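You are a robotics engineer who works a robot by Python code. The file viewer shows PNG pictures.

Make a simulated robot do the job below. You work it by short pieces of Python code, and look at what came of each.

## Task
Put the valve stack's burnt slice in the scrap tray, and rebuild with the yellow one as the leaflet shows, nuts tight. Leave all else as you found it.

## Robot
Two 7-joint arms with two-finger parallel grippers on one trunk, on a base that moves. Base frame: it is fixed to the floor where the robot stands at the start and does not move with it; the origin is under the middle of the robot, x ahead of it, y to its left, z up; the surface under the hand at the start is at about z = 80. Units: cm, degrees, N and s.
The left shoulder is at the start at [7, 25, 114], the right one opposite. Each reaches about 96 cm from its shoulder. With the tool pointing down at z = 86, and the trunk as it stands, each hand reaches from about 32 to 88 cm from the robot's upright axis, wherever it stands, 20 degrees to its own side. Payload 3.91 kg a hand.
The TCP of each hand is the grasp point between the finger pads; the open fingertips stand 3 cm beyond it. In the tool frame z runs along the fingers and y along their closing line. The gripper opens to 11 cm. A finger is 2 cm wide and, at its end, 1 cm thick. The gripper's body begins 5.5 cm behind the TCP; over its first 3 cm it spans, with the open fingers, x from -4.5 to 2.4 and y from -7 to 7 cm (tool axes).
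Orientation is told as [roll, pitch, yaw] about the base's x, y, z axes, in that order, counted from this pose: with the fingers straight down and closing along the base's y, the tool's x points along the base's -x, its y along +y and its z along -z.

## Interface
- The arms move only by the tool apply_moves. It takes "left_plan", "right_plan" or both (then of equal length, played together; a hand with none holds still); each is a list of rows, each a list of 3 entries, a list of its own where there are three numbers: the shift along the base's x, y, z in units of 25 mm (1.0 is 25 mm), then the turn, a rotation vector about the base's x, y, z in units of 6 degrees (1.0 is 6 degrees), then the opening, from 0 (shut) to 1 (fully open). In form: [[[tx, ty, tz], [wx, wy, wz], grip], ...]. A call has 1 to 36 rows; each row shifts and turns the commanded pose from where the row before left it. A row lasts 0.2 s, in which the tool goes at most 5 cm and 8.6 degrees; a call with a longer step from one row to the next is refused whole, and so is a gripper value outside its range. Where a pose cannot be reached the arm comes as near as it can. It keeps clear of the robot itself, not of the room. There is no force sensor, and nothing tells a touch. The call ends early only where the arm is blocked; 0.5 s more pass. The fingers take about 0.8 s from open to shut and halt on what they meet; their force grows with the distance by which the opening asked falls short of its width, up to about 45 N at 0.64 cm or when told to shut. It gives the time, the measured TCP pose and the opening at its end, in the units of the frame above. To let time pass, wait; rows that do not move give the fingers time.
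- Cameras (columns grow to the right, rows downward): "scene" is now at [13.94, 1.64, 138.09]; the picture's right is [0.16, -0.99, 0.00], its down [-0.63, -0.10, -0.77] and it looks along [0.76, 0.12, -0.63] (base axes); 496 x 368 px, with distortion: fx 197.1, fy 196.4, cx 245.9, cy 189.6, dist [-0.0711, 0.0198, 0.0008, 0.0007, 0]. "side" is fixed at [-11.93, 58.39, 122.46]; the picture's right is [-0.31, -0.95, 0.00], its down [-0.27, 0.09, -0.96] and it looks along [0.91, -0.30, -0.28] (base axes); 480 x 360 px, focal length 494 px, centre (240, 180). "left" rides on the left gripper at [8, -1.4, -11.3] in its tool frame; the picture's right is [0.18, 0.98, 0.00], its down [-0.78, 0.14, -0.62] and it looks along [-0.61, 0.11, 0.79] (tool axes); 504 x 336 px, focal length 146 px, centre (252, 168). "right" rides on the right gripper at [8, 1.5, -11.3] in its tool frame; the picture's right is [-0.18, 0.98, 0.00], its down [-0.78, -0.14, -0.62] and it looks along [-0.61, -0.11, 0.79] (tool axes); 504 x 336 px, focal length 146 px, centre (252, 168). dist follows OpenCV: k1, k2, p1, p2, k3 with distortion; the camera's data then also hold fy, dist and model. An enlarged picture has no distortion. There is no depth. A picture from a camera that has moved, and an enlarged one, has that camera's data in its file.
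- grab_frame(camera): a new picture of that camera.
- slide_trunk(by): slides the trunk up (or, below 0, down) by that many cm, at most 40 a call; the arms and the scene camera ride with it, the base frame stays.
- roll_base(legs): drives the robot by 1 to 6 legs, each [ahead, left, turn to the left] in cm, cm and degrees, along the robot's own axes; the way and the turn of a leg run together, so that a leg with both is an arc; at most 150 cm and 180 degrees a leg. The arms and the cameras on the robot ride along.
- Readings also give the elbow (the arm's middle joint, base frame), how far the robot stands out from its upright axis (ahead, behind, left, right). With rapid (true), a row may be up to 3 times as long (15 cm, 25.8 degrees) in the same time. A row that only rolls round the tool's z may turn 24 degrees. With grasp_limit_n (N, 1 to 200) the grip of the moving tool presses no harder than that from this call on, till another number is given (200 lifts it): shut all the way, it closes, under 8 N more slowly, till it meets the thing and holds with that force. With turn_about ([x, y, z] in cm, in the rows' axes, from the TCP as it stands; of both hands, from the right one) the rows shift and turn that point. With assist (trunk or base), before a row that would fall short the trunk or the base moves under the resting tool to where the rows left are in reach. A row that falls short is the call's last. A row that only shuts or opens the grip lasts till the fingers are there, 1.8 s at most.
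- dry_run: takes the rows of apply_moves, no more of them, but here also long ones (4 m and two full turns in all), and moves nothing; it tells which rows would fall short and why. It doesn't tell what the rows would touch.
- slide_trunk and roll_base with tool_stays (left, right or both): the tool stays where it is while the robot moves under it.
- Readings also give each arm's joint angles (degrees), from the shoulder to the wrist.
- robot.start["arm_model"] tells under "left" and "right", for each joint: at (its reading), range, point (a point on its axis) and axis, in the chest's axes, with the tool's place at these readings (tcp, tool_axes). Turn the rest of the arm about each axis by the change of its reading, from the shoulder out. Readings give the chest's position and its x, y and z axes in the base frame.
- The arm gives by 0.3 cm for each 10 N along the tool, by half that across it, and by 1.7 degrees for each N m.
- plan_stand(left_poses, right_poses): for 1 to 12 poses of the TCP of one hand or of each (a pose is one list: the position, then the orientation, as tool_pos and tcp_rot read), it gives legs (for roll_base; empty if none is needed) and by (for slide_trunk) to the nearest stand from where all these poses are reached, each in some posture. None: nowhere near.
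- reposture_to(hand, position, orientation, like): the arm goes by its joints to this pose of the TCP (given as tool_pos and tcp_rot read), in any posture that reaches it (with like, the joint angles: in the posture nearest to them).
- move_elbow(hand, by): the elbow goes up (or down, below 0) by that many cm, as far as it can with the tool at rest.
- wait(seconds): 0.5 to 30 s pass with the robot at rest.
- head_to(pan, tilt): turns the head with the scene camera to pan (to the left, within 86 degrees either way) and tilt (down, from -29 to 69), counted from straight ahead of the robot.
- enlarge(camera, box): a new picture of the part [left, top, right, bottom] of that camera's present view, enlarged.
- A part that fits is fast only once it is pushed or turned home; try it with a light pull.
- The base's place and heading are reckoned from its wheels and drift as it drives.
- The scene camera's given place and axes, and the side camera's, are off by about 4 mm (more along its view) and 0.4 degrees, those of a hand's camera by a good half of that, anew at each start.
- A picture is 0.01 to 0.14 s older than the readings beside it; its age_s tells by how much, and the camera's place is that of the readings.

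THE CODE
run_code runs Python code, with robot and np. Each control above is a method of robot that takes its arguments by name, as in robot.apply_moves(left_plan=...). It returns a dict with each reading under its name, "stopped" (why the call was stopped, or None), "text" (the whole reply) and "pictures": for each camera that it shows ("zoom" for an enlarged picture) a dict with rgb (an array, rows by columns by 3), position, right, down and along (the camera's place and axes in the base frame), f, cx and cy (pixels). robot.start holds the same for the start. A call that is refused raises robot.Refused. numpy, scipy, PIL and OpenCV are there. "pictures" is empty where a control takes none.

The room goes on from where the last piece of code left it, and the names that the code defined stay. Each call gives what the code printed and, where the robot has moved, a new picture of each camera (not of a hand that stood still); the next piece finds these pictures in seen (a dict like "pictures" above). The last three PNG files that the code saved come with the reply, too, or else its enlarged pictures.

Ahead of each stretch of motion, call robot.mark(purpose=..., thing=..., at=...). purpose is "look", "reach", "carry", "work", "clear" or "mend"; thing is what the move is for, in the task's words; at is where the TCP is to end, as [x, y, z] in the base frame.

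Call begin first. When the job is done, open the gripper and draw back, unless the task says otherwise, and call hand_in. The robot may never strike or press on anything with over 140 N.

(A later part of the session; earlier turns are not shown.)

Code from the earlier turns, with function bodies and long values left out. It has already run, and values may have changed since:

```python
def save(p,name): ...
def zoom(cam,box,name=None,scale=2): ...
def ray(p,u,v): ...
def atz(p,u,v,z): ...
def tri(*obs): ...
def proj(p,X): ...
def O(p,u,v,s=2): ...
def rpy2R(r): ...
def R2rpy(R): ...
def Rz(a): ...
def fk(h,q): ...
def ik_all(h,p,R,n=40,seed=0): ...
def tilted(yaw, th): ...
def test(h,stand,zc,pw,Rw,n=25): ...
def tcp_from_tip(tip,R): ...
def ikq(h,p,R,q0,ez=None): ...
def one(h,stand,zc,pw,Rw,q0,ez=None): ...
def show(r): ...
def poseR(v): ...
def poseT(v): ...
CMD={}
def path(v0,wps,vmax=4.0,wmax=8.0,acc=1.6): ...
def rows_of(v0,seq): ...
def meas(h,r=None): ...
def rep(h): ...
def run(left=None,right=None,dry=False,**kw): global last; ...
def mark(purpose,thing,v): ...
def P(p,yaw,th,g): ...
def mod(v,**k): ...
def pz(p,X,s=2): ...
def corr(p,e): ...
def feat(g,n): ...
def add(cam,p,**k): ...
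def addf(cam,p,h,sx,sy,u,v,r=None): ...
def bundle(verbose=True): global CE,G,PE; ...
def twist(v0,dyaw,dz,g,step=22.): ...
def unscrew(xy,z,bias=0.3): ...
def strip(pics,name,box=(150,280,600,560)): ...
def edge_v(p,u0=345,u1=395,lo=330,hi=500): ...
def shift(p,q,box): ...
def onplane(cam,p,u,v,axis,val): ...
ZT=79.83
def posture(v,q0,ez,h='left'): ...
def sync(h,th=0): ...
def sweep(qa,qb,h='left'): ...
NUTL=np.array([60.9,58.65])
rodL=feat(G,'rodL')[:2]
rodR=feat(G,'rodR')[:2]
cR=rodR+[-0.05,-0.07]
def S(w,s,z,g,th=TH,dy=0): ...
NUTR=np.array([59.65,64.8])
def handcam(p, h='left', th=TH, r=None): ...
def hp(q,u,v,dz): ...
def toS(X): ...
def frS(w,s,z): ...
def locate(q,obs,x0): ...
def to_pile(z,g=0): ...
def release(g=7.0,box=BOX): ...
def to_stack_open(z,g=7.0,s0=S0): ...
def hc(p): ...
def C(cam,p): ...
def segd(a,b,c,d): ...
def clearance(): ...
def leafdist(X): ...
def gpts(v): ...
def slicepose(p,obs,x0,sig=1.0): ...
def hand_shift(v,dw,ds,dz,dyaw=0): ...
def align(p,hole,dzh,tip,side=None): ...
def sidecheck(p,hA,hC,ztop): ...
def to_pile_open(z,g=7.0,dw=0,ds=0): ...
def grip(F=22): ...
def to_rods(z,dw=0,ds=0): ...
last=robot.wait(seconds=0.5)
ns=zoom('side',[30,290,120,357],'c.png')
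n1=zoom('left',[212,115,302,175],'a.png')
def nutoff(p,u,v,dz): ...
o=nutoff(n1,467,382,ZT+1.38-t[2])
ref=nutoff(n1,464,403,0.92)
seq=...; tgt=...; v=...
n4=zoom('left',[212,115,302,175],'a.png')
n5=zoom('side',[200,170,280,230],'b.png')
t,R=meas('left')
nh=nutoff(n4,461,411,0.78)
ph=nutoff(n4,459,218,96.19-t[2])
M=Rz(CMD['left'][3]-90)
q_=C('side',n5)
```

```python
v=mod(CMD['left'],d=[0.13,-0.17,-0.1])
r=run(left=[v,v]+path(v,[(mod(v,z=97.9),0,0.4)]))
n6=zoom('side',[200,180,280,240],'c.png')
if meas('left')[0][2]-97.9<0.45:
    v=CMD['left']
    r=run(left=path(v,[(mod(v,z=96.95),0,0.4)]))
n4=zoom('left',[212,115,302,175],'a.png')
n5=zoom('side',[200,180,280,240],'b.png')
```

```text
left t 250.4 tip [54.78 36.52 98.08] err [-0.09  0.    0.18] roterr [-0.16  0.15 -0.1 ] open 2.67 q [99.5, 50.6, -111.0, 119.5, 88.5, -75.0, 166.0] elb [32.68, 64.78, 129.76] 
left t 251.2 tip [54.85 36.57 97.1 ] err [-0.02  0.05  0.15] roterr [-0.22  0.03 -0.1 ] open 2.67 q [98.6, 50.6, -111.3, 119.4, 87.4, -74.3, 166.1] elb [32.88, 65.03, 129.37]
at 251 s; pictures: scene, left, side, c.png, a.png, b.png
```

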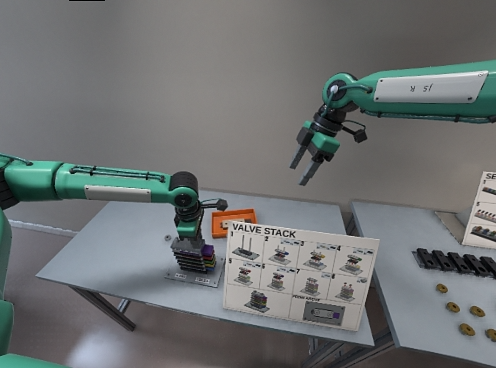

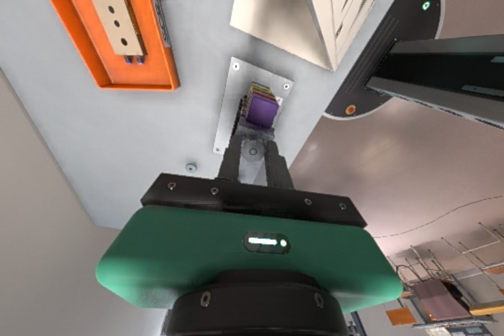

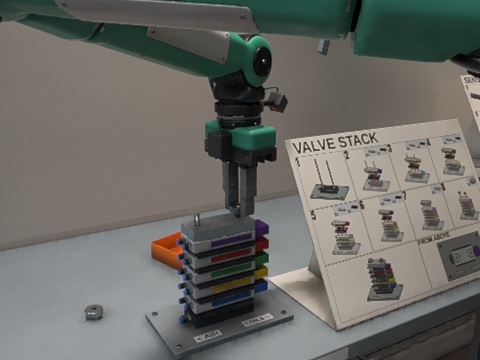

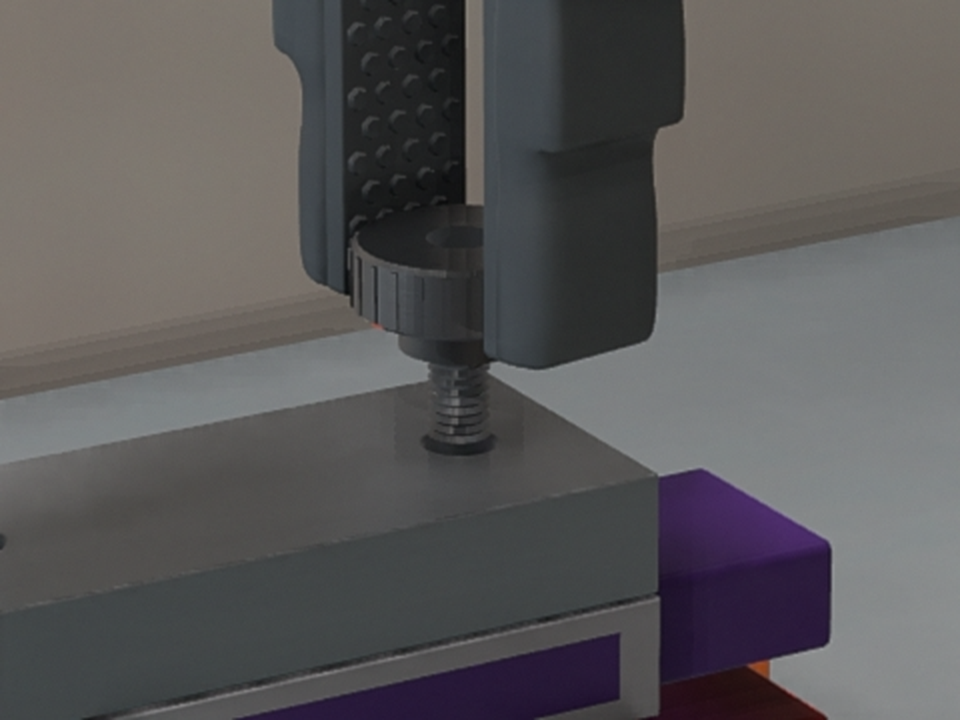

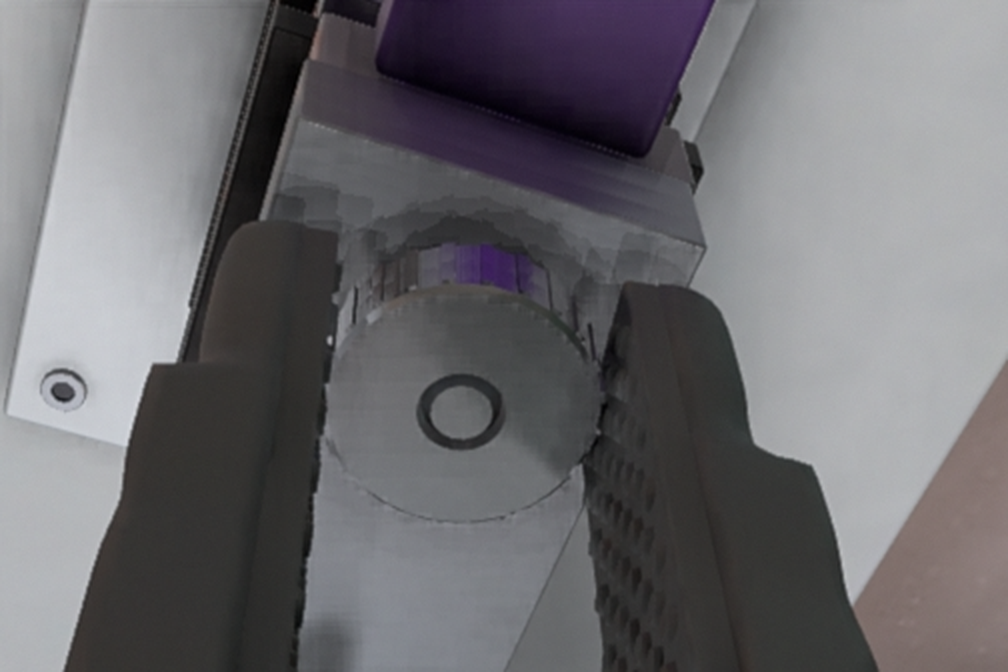

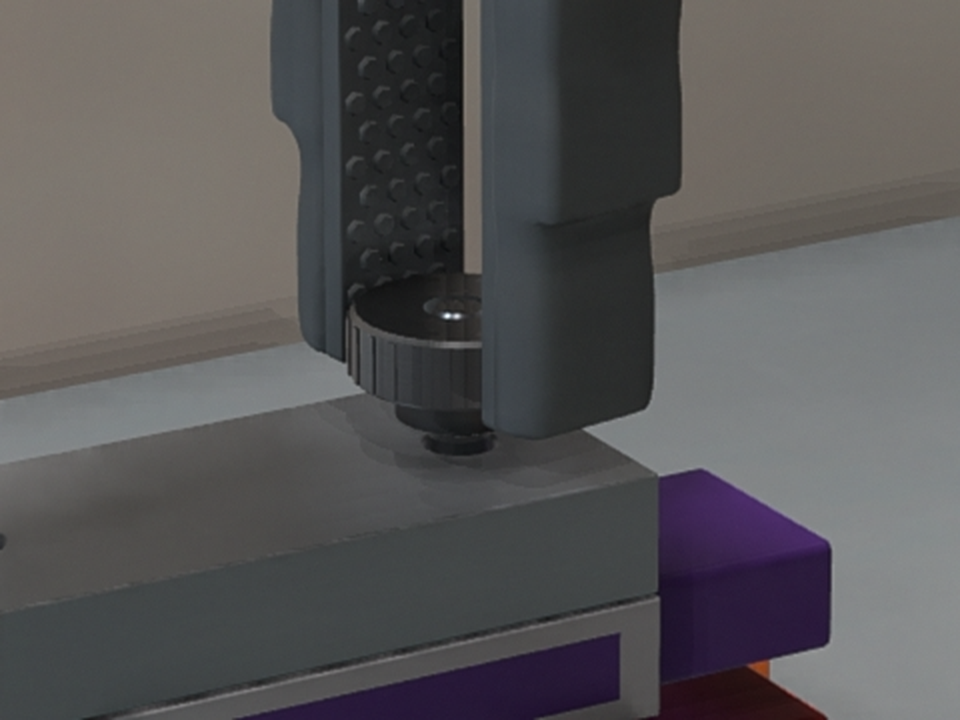

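```python
def twist_about(v0,off,dyaw,dz,step=22.):
    ax=v0[:3]+Rz(v0[3]-90)@np.array([*off,0]); out=twist(v0,dyaw,dz,0,step)
    for s in out: s[:2]=(ax-Rz(s[3]-90)@np.array([*off,0]))[:2]
    return out,ax
v=CMD['left']; seq,axR=twist_about(v,(-0.01,0.25),-322,-0.14); print(axR)
mark('work','right nut',seq[-1])
r=run(left=seq)
n4=zoom('left',[212,115,302,175],'a.png')
n5=zoom('side',[200,180,280,240],'b.png')
```

```text
[54.77 36.75 96.95]
left t 254.7 tip [54.89 36.69 97.17] err [-0.1   0.06  0.36] roterr [-0.02 -0.22 -0.3 ] open 2.66 q [101.1, 49.7, -114.8, 119.1, 88.2, -72.3, -156.0] elb [33.22, 64.68, 130.75]
at 255 s; pictures: scene, left, side, a.png, b.png
```

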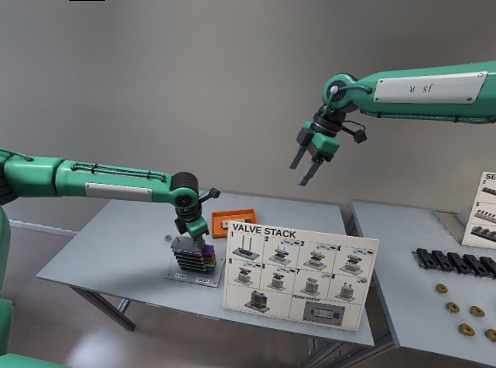

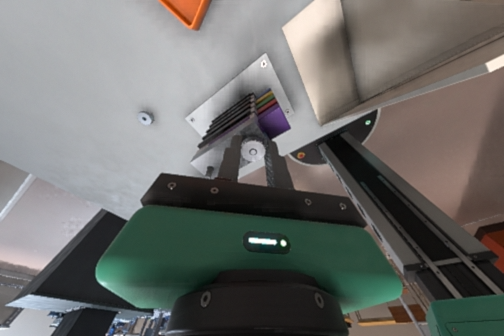

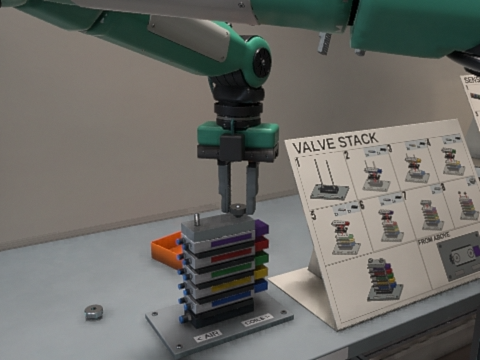

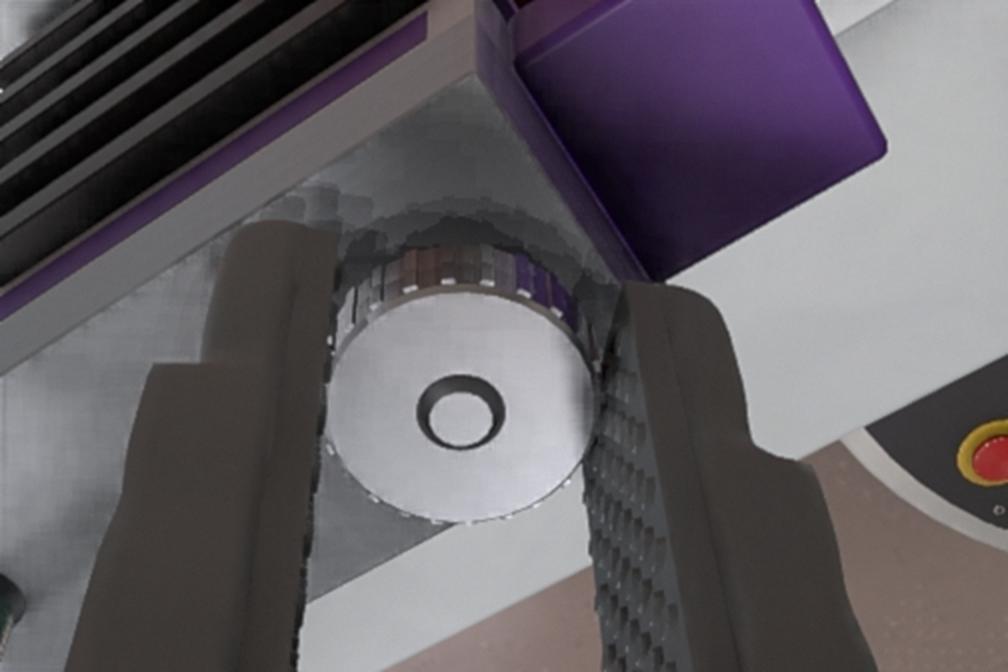

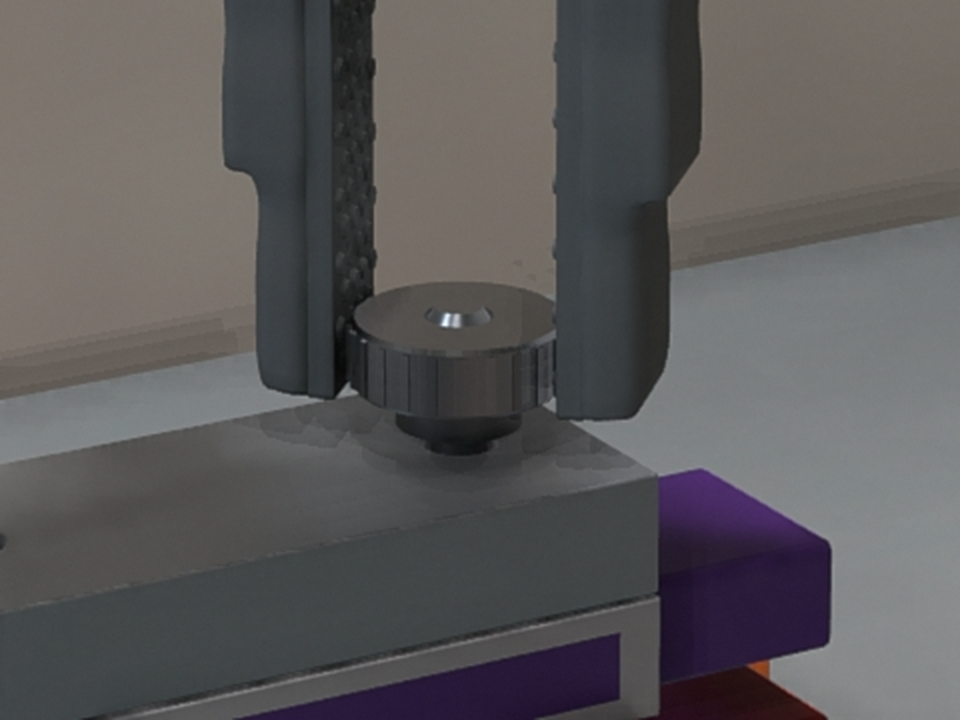

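```python
import inspect
print(last['left_opening'], last['left_joint angles'])
z=zoom('side',[200,180,280,240],'a.png')
```

```text
2.66 [101.1, 49.7, -114.8, 119.1, 88.2, -72.3, -156.0]
at 255 s; pictures: a.png
```

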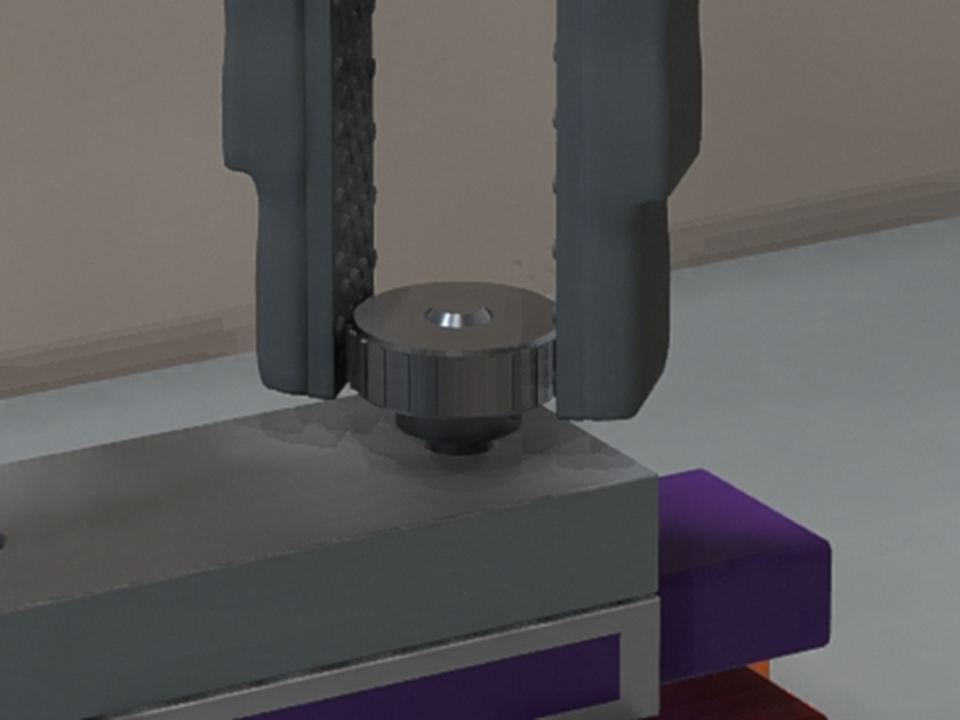

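```python
def screw(xy,z,ya=110.,yb=-212.,dz=-0.11,g=3.9,thing='right nut'):
    v=CMD['left']; o=mod(v,g=g)
    back=twist(o,ya-v[3],z-v[2],g,step=23.5)
    for k,b in enumerate(back): b[:2]=v[:2]+(np.array(xy)-v[:2])*min(1,(k+1)/4)
    c=mod(back[-1],g=0)
    tw=twist(c,yb-ya,dz,0,step=23.5)
    mark('work',thing,tw[-1])
    return run(left=[o]+back+[c]+tw)
r=screw((54.77,36.73),96.75)
z=zoom('side',[200,180,280,240],'a.png')
```

```text
left t 262.0 tip [54.81 36.72 97.01] err [ 0.04 -0.01  0.37] roterr [ 0.01 -0.36 -0.4 ] open 2.66 q [102.0, 49.9, -115.4, 119.6, 88.4, -72.0, -156.0] elb [33.21, 64.9, 130.33]
at 262 s; pictures: scene, side, a.png
```

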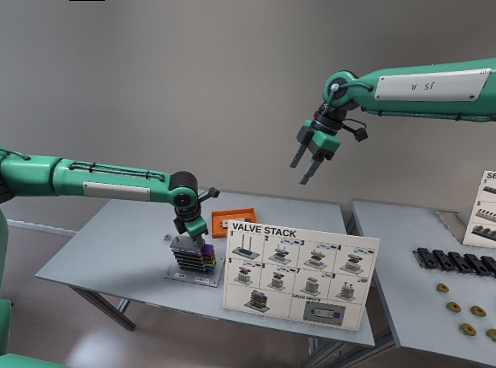

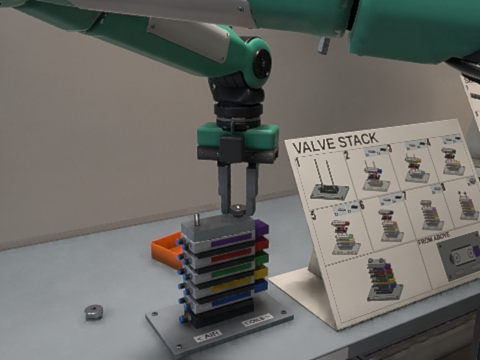

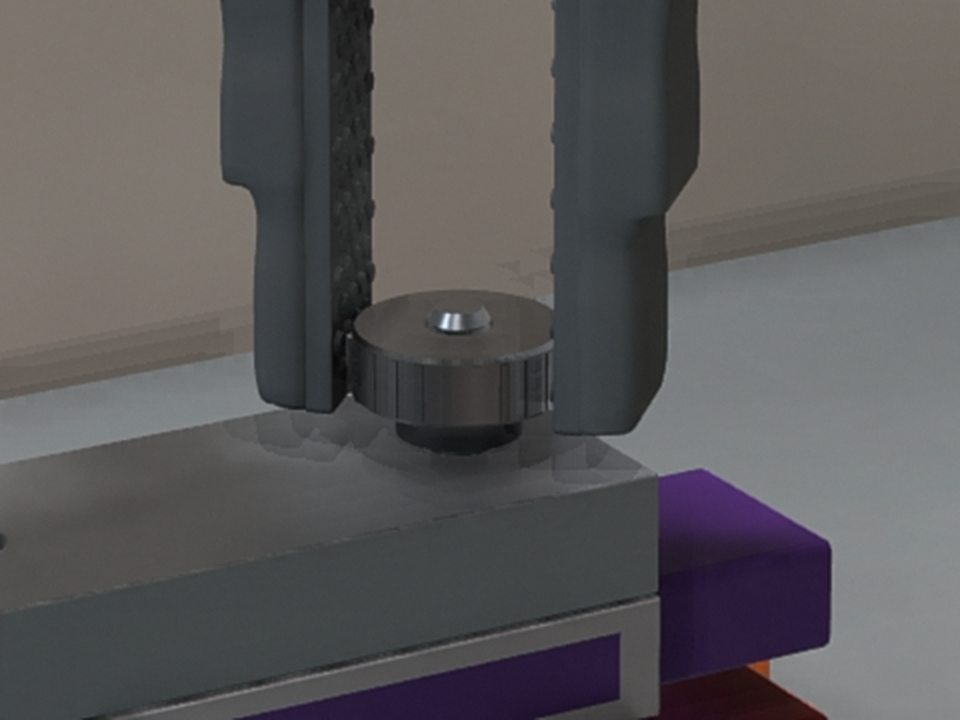

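```python
r=screw((54.77,36.73),96.66)
z=zoom('side',[200,180,280,240],'a.png')
```

```text
left t 269.2 tip [54.76 36.76 96.66] err [-0.01  0.03  0.11] roterr [ 0.12 -0.19  0.  ] open 2.63 q [101.5, 49.7, -115.5, 119.4, 87.9, -72.0, -155.5] elb [33.4, 64.79, 130.33]
at 269 s; pictures: scene, side, a.png
```

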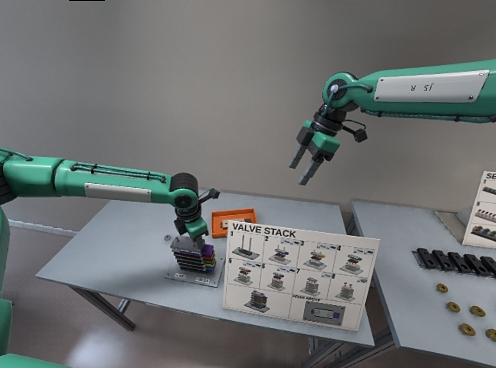

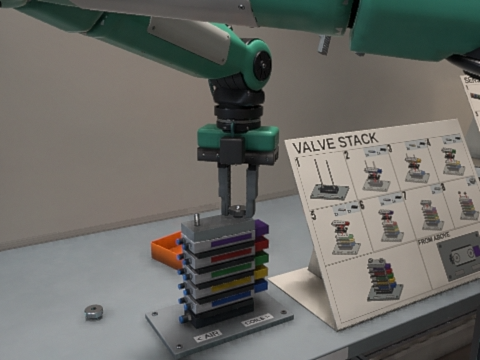

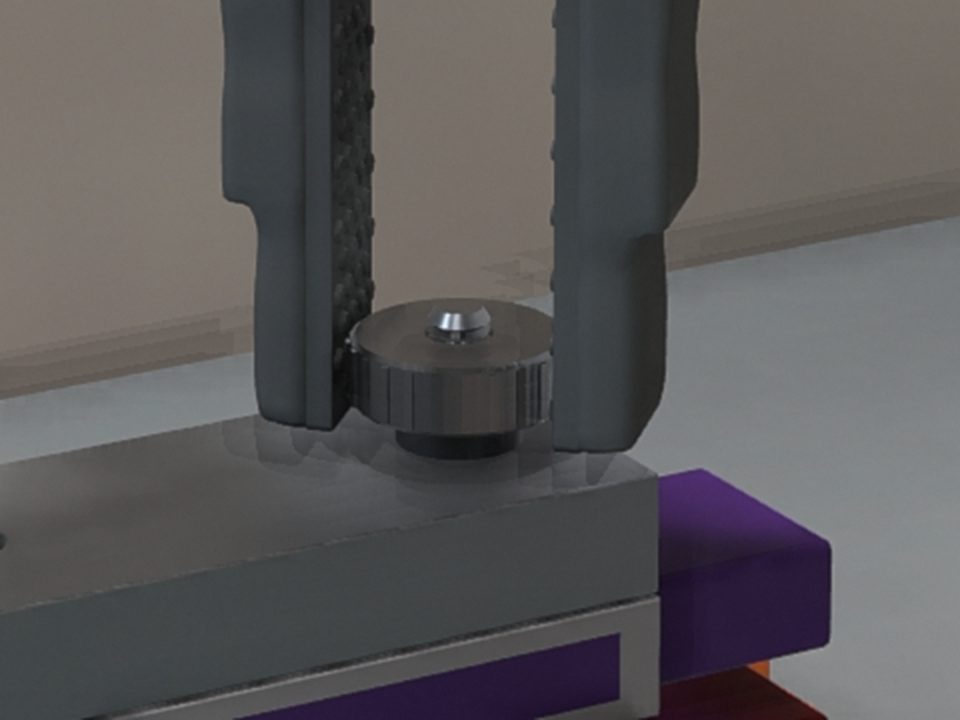

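```python
r=screw((54.77,36.73),96.62)
z=zoom('side',[200,180,280,240],'a.png')
```

```text
left t 276.5 tip [54.62 36.87 96.54] err [-0.15  0.14  0.03] roterr [ 0.17 -0.11 -0.3 ] open 2.56 q [101.9, 49.8, -115.8, 119.6, 88.0, -71.7, -155.8] elb [32.74, 64.77, 130.35]
at 277 s; pictures: scene, side, a.png
```

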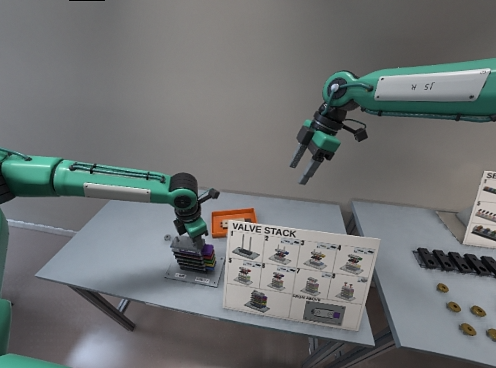

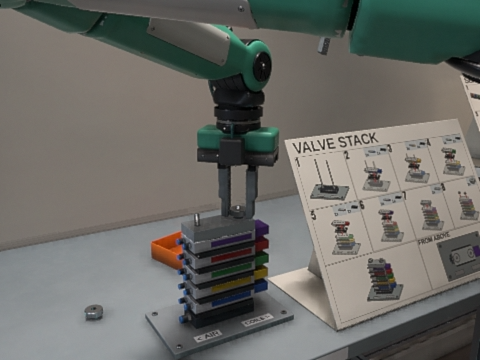

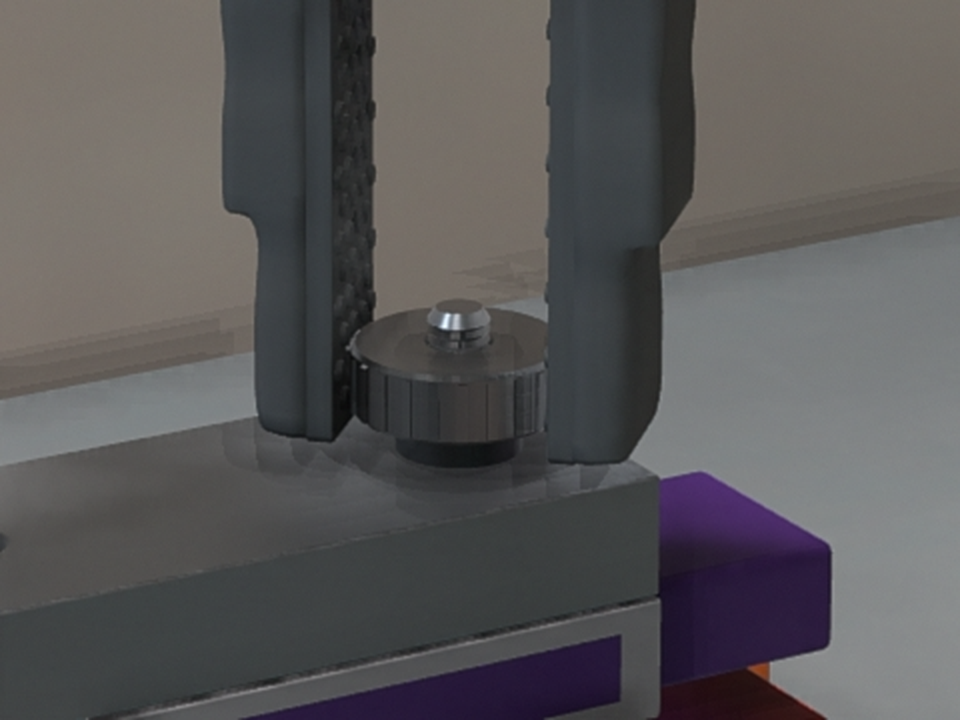

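```python
z=zoom('side',[400,150,480,270],'a.png')
z=zoom('side',[170,195,280,275],'b.png')
z=zoom('scene',[300,262,372,332],'c.png')
```

```text
at 277 s; pictures: a.png, b.png, c.png
```

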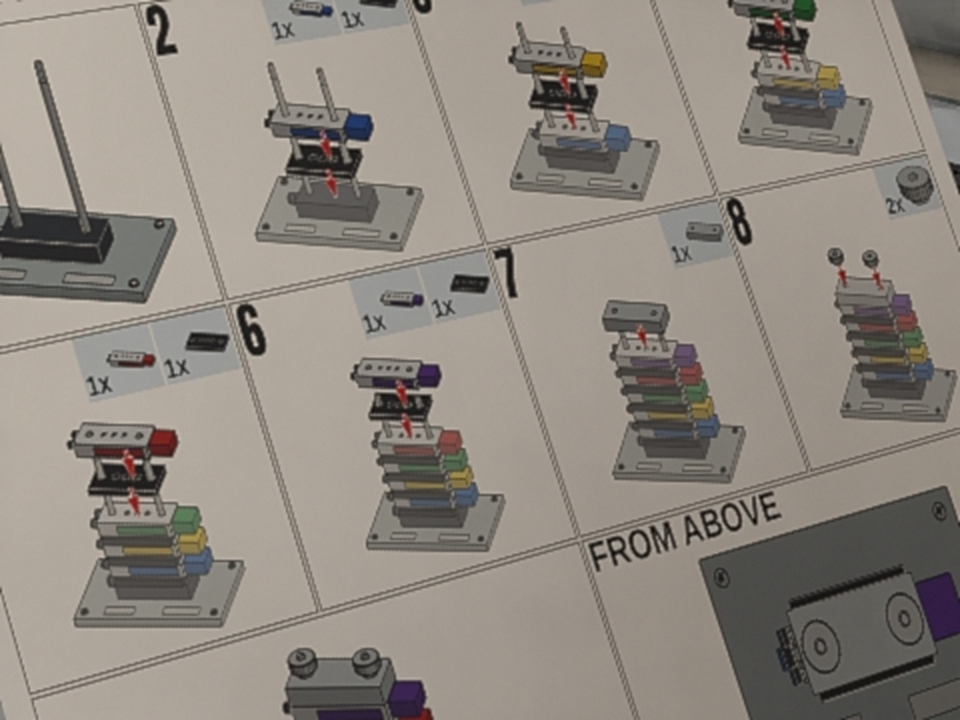

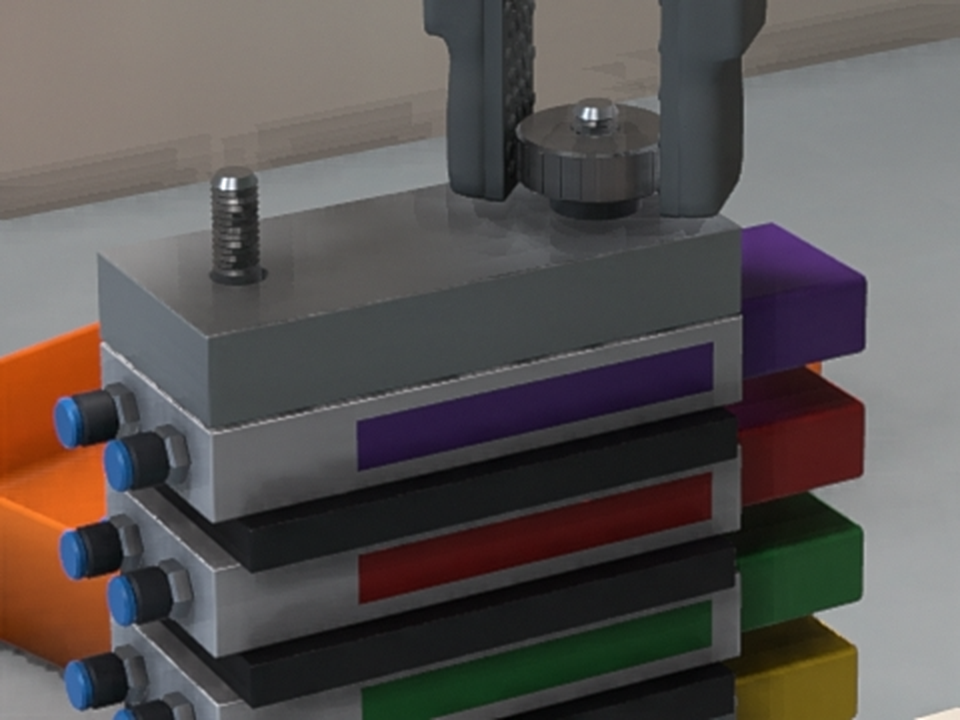

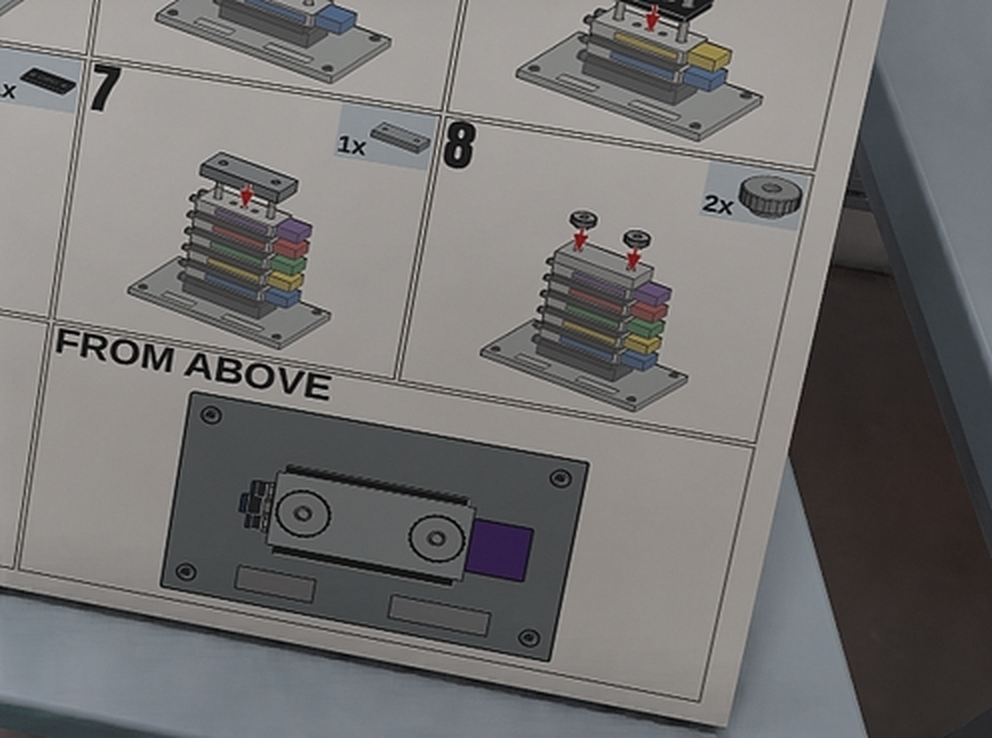

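```python
v=CMD['left']
o=mod(v,g=4.4)
hov=P((NUTL[0],NUTL[1],83.0),116,0,4.4)
seq=[o]+path(o,[(mod(o,z=101.0,yaw=-185),2.5,None),(P((60.3,57.0,100.5),40,0,4.4),6,None),(P((NUTL[0],NUTL[1],88),108,0,4.4),3,None),(hov,0,2.5)],vmax=4,wmax=21)
for s in seq: print(np.round(s,1))
r=run(left=seq,dry=True)
z=zoom('side',[70,290,120,330],'a.png')
```

```text
[  54.8   36.7   96.5 -212.     0.     4.4]
[  54.8   36.7   97.6 -205.4    0.     4.4]
[  54.8   36.8   99.9 -190.8    0.     4.4]
[  55.1   38.   101.  -170.5    0.     4.4]
[  55.6   39.9  100.9 -150.     0.     4.4]
[  56.1   41.7  100.9 -129.4    0.     4.4]
[  56.6   43.6  100.8 -108.9    0.     4.4]
[ 57.1  45.4 100.8 -88.3   0.    4.4]
[ 57.7  47.3 100.7 -67.8   0.    4.4]
[ 58.2  49.1 100.7 -47.3   0.    4.4]
[ 58.7  51.  100.6 -26.7   0.    4.4]
[ 59.2  52.8 100.6  -6.2   0.    4.4]
[ 59.7  54.7 100.5  14.3   0.    4.4]
[60.1 56.2 99.5 34.9  0.   4.4]
[60.4 57.2 97.3 55.4  0.   4.4]
[60.6 57.9 93.9 75.9  0.   4.4]
[60.8 58.4 90.1 96.4  0.   4.4]
[ 60.9  58.6  86.5 110.    0.    4.4]
[ 60.9  58.6  84.1 114.3   0.    4.4]
[ 60.9  58.6  83.  116.    0.    4.4]
20 rows; every row is in reach
at 277 s; pictures: scene, side, a.png
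```

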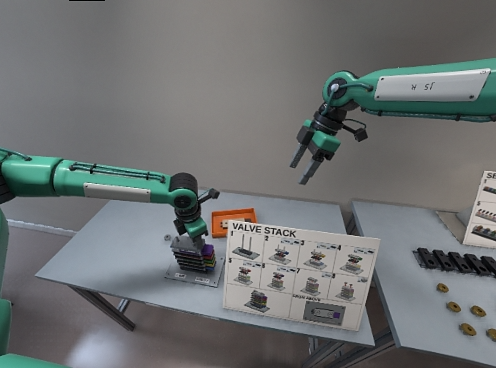

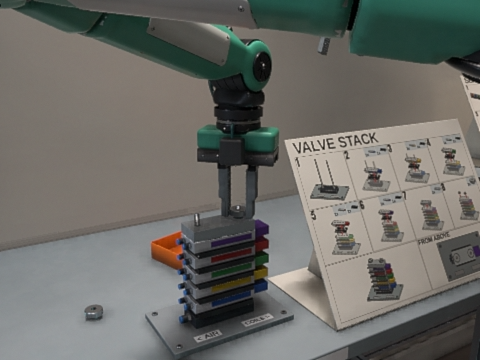

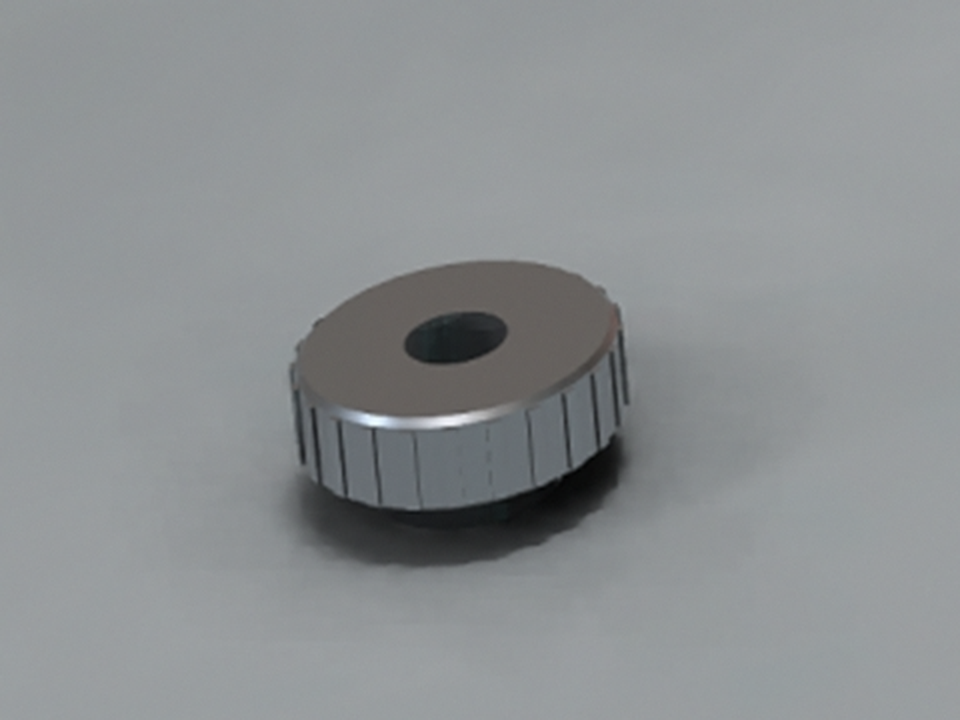

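```python
mark('reach','left nut',mod(hov,z=80.3))
r=run(left=seq)
z=zoom('left',[212,115,302,175],'a.png')
z2=zoom('side',[65,275,125,330],'b.png')
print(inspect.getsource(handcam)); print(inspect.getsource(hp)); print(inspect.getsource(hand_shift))
```

```text
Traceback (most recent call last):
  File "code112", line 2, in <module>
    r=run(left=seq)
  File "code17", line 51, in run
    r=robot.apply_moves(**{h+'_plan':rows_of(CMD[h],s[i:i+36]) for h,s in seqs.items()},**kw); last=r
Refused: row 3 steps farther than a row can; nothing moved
at 277 s; pictures: scene, side
```

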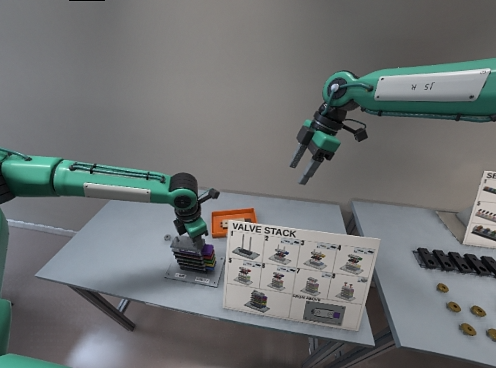

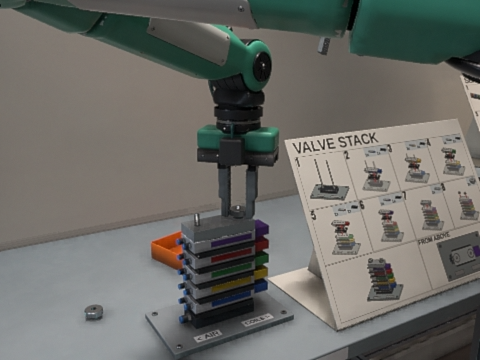

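```python
hov=P((NUTL[0],NUTL[1],83.0),-60,0,4.4)
seq=[o]+path(o,[(mod(o,z=101.0,yaw=-195),2.5,None),(P((60.5,57.5,100.5),-120,0,4.4),7,None),(P((NUTL[0],NUTL[1],88),-72,0,4.4),3,None),(hov,0,2.5)],vmax=4,wmax=8.2)
for s in seq: print(np.round(s,1))
r=run(left=seq,dry=True)
if 'every row is in reach' in r['text']:
    mark('reach','left nut',mod(hov,z=80.3))
    r=run(left=seq)
    z=zoom('left',[212,115,302,175],'a.png')
    z2=zoom('side',[65,275,125,330],'b.png')
```

```text
[  54.8   36.7   96.5 -212.     0.     4.4]
[  54.8   36.7   97.2 -209.4    0.     4.4]
[  54.8   36.7   98.7 -203.6    0.     4.4]
[  54.8   37.   100.6 -195.6    0.     4.4]
[  55.3   38.8  100.9 -187.5    0.     4.4]
[  56.    41.   100.9 -179.4    0.     4.4]
[  56.6   43.3  100.8 -171.3    0.     4.4]
[  57.2   45.5  100.8 -163.2    0.     4.4]
[  57.8   47.8  100.7 -155.1    0.     4.4]
[  58.4   50.   100.7 -147.1    0.     4.4]
[  59.1   52.2  100.6 -139.     0.     4.4]
[  59.7   54.4  100.5 -130.9    0.     4.4]
[  60.1   56.1   99.9 -122.8    0.     4.4]
[  60.4   57.3   98.8 -114.7    0.     4.4]
[  60.6   57.8   97.  -106.6    0.     4.4]
[ 60.7  58.   94.9 -98.5   0.    4.4]
[ 60.7  58.2  92.8 -90.4   0.    4.4]
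[ 60.8  58.4  90.7 -82.3   0.    4.4]
[ 60.9  58.6  88.5 -74.3   0.    4.4]
[ 60.9  58.6  85.9 -67.1   0.    4.4]
[ 60.9  58.6  83.9 -62.2   0.    4.4]
[ 60.9  58.6  83.  -60.    0.    4.4]
22 rows; every row is in reach
left t 281.6 tip [60.86 58.76 82.96] err [-0.04  0.11 -0.04] roterr [-0.24  0.21 -0.2 ] open 4.36 q [88.5, 55.4, -120.2, 85.9, 91.7, -58.4, -41.9] elb [29.93, 66.72, 124.3] 
at 282 s; pictures: scene, left, side, a.png, b.png
```

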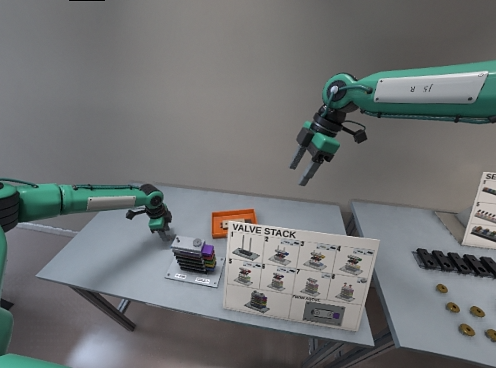

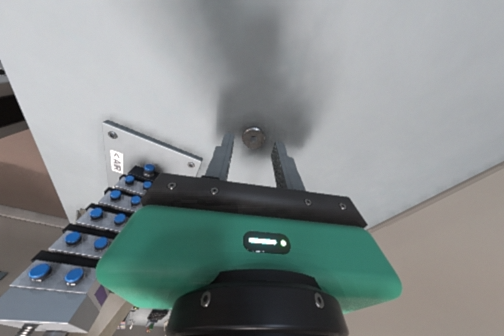

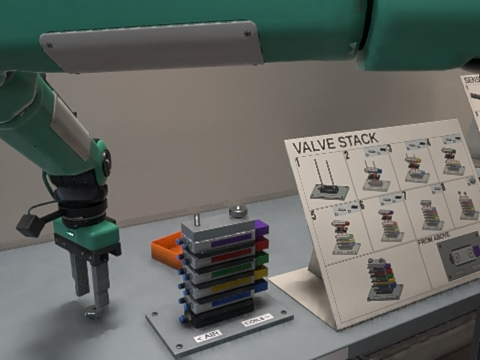

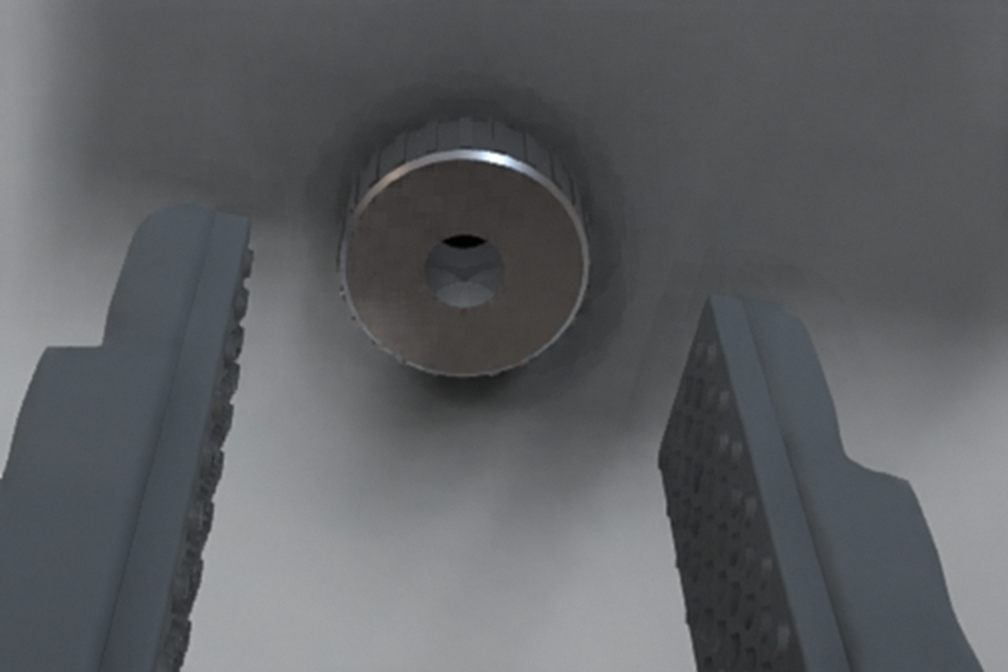

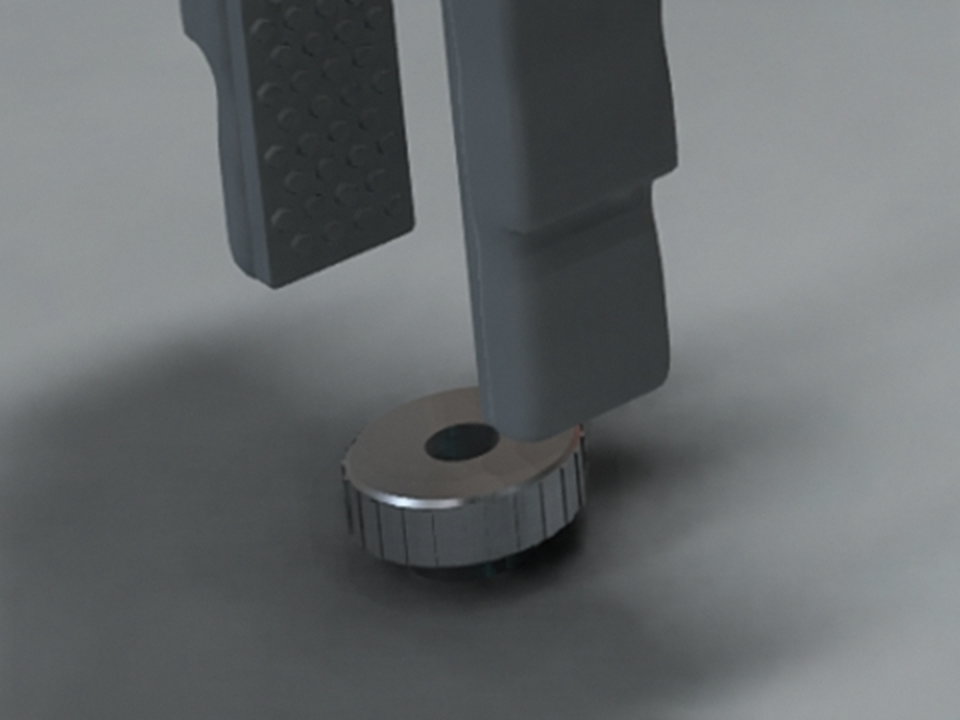

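```python
for dz in (-1.5,-1.7,-1.9): print(dz,nutoff(z,465,271,dz))
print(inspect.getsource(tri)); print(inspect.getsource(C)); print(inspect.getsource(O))
a=C('left',z); b=C('side',z2)
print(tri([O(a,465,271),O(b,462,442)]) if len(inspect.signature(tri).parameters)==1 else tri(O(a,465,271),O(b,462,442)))
```

```text
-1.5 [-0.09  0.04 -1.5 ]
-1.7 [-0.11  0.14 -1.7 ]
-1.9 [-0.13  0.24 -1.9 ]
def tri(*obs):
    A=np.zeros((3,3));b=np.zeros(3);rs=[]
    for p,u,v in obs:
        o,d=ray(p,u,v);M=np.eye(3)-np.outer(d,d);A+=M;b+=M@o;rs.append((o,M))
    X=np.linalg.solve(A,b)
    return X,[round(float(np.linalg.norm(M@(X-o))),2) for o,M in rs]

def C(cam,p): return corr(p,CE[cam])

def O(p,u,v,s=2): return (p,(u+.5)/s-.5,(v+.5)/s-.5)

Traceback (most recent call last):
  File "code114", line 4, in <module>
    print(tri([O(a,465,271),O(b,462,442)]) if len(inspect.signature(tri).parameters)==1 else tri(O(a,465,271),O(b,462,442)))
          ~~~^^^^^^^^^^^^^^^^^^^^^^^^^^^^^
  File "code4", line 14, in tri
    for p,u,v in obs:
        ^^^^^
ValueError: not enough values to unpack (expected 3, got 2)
at 282 s; pictures: none, as the robot has not moved
```

```python
X,res=tri(O(a,465,271),O(b,462,442)); t,R=meas('left'); print(X,res,X-t, Rz(90-CMD['left'][3])@(X-t))
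for u,v_ in [(465,383),(465,390),(464,403)]:
    print(u,v_,[np.round(nutoff(z,u,v_,dz),2) for dz in (0.7,0.9,1.1)])
```

```text
[61.02 58.68 81.26] [0.0, 0.0] [ 0.16 -0.08 -1.7 ] [-0.1   0.15 -1.7 ]
465 383 [array([-0.09,  0.1 ,  0.7 ]), array([-0.06, -0.02,  0.9 ]), array([-0.04, -0.14,  1.1 ])]
465 390 [array([-0.1 ,  0.18,  0.7 ]), array([-0.08,  0.06,  0.9 ]), array([-0.05, -0.06,  1.1 ])]
464 403 [array([-0.12,  0.33,  0.7 ]), array([-0.1,  0.2,  0.9]), array([-0.07,  0.08,  1.1 ])]
at 282 s; pictures: none, as the robot has not moved
```

```python
v=CMD['left']; g0=P((61.04,58.60,80.3),-60,0,4.2)
mark('reach','left nut',g0)
r=run(left=path(v,[(g0,0,2.0)])+[mod(g0,g=0)],grasp_limit_n=200)
z=zoom('left',[212,115,302,175],'a.png')
z2=zoom('side',[65,275,125,330],'b.png')
```

```text
left t 283.1 tip [61.13 58.57 80.41] err [ 0.09 -0.03  0.11] roterr [-0.1   0.17 -0.3 ] open 2.62 q [86.4, 53.5, -121.5, 83.4, 91.9, -55.5, -42.2] elb [31.1, 66.06, 123.6]
at 283 s; pictures: scene, left, side, a.png, b.png
```

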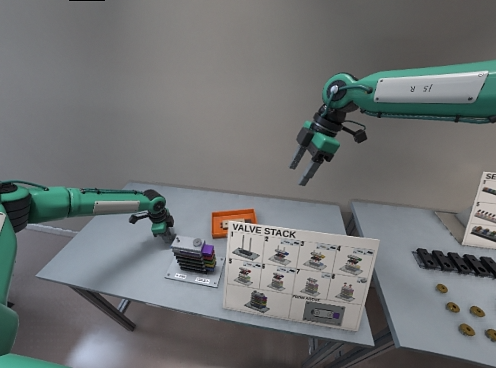

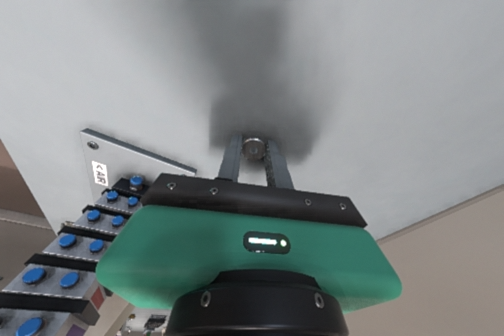

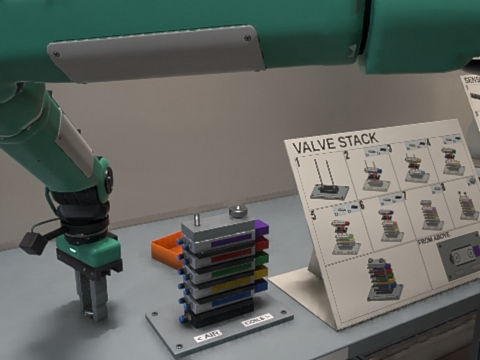

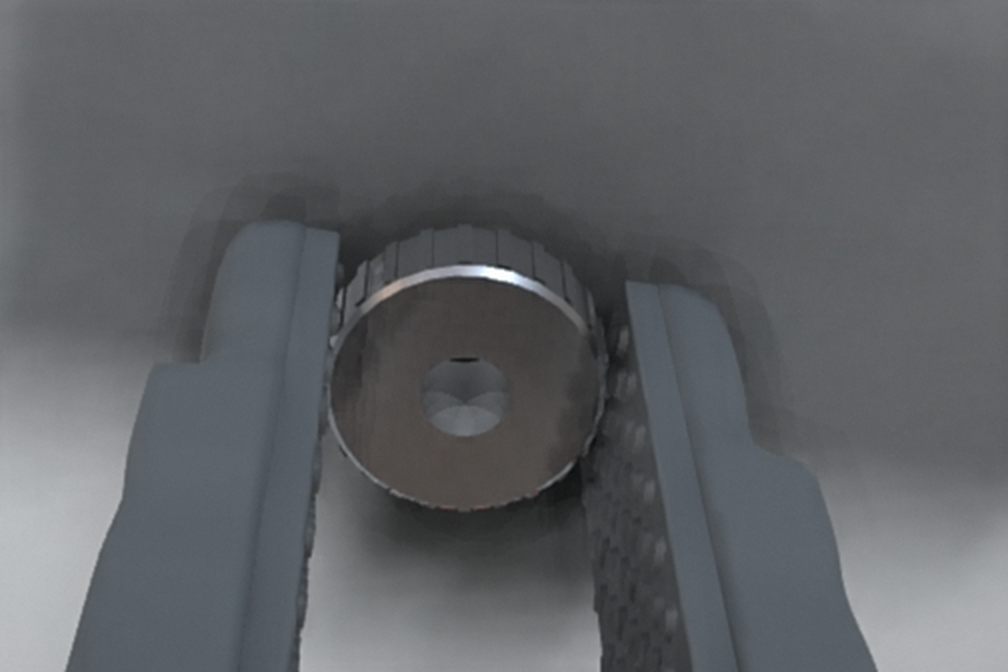

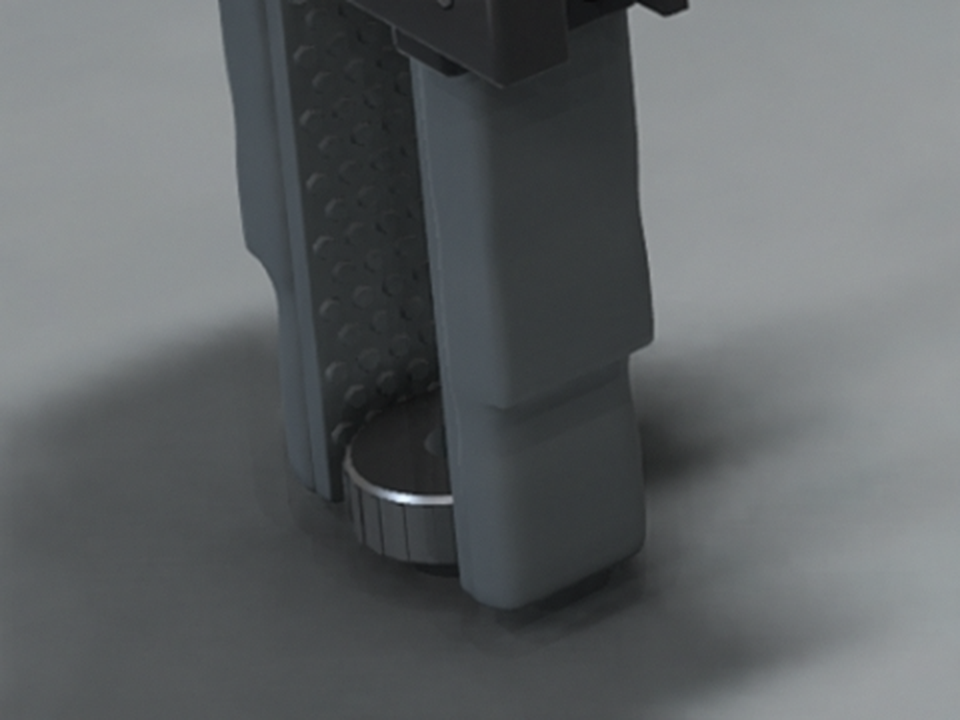

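```python
offL=np.array([0.0,0.14])
ya=120.
xy=rodL-(Rz(ya-90)@np.r_[offL,0])[:2]
v=CMD['left']
h=P((*xy,99.1),ya,0,0)
seq=path(v,[(mod(v,z=84,yaw=-52),2,None),(P((60,56.5,101.5),30,0,0),8,None),(P((*xy,101.5),112,0,0),1.8,None),(h,0,1.5)],vmax=4,wmax=8.2)
for s in seq: print(np.round(s,1))
r=run(left=seq,dry=True)
if 'every row is in reach' in r['text']:
    mark('carry','left nut',mod(h,z=96.95))
    r=run(left=seq)
    z=zoom('left',[212,115,302,175],'a.png')
    z2=zoom('side',[165,185,245,245],'b.png')
```

```text
[ 61.   58.6  81.5 -57.4   0.    0. ]
[ 61.   58.6  83.9 -51.6   0.    0. ]
[ 60.9  58.4  85.8 -43.7   0.    0. ]
[ 60.8  58.2  87.5 -35.6   0.    0. ]
[ 60.7  58.   89.2 -27.5   0.    0. ]
[ 60.6  57.8  90.9 -19.5   0.    0. ]
[ 60.5  57.6  92.7 -11.4   0.    0. ]
[60.4 57.4 94.4 -3.4  0.   0. ]
[60.3 57.1 96.1  4.7  0.   0. ]
[60.2 56.9 97.8 12.8  0.   0. ]
[60.1 56.6 99.4 20.8  0.   0. ]
[ 59.8  56.  100.5  28.9   0.    0. ]
[ 59.4  55.2 101.2  36.9   0.    0. ]
[ 58.8  54.1 101.5  45.    0.    0. ]
[ 58.2  52.8 101.5  53.1   0.    0. ]
[ 57.5  51.5 101.5  61.1   0.    0. ]
[ 56.9  50.2 101.5  69.2   0.    0. ]
[ 56.2  48.9 101.5  77.2   0.    0. ]
[ 55.6  47.6 101.5  85.3   0.    0. ]
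[ 55.   46.3 101.5  93.4   0.    0. ]
[ 54.3  45.  101.5 101.4   0.    0. ]
[ 53.7  43.8 101.5 109.3   0.    0. ]
[ 53.5  43.4 100.7 114.8   0.    0. ]
[ 53.5  43.3  99.7 117.9   0.    0. ]
[ 53.5  43.3  99.1 120.    0.    0. ]
25 rows; every row is in reach
left t 288.7 tip [53.53 43.34 99.3 ] err [ 0.04 -0.01  0.2 ] roterr [-0.26 -0.15 -0.1 ] open 2.62 q [109.8, 58.3, -121.7, 119.3, 92.0, -72.1, 165.7] elb [26.92, 67.27, 132.89]
at 289 s; pictures: scene, left, side, a.png, b.png
```

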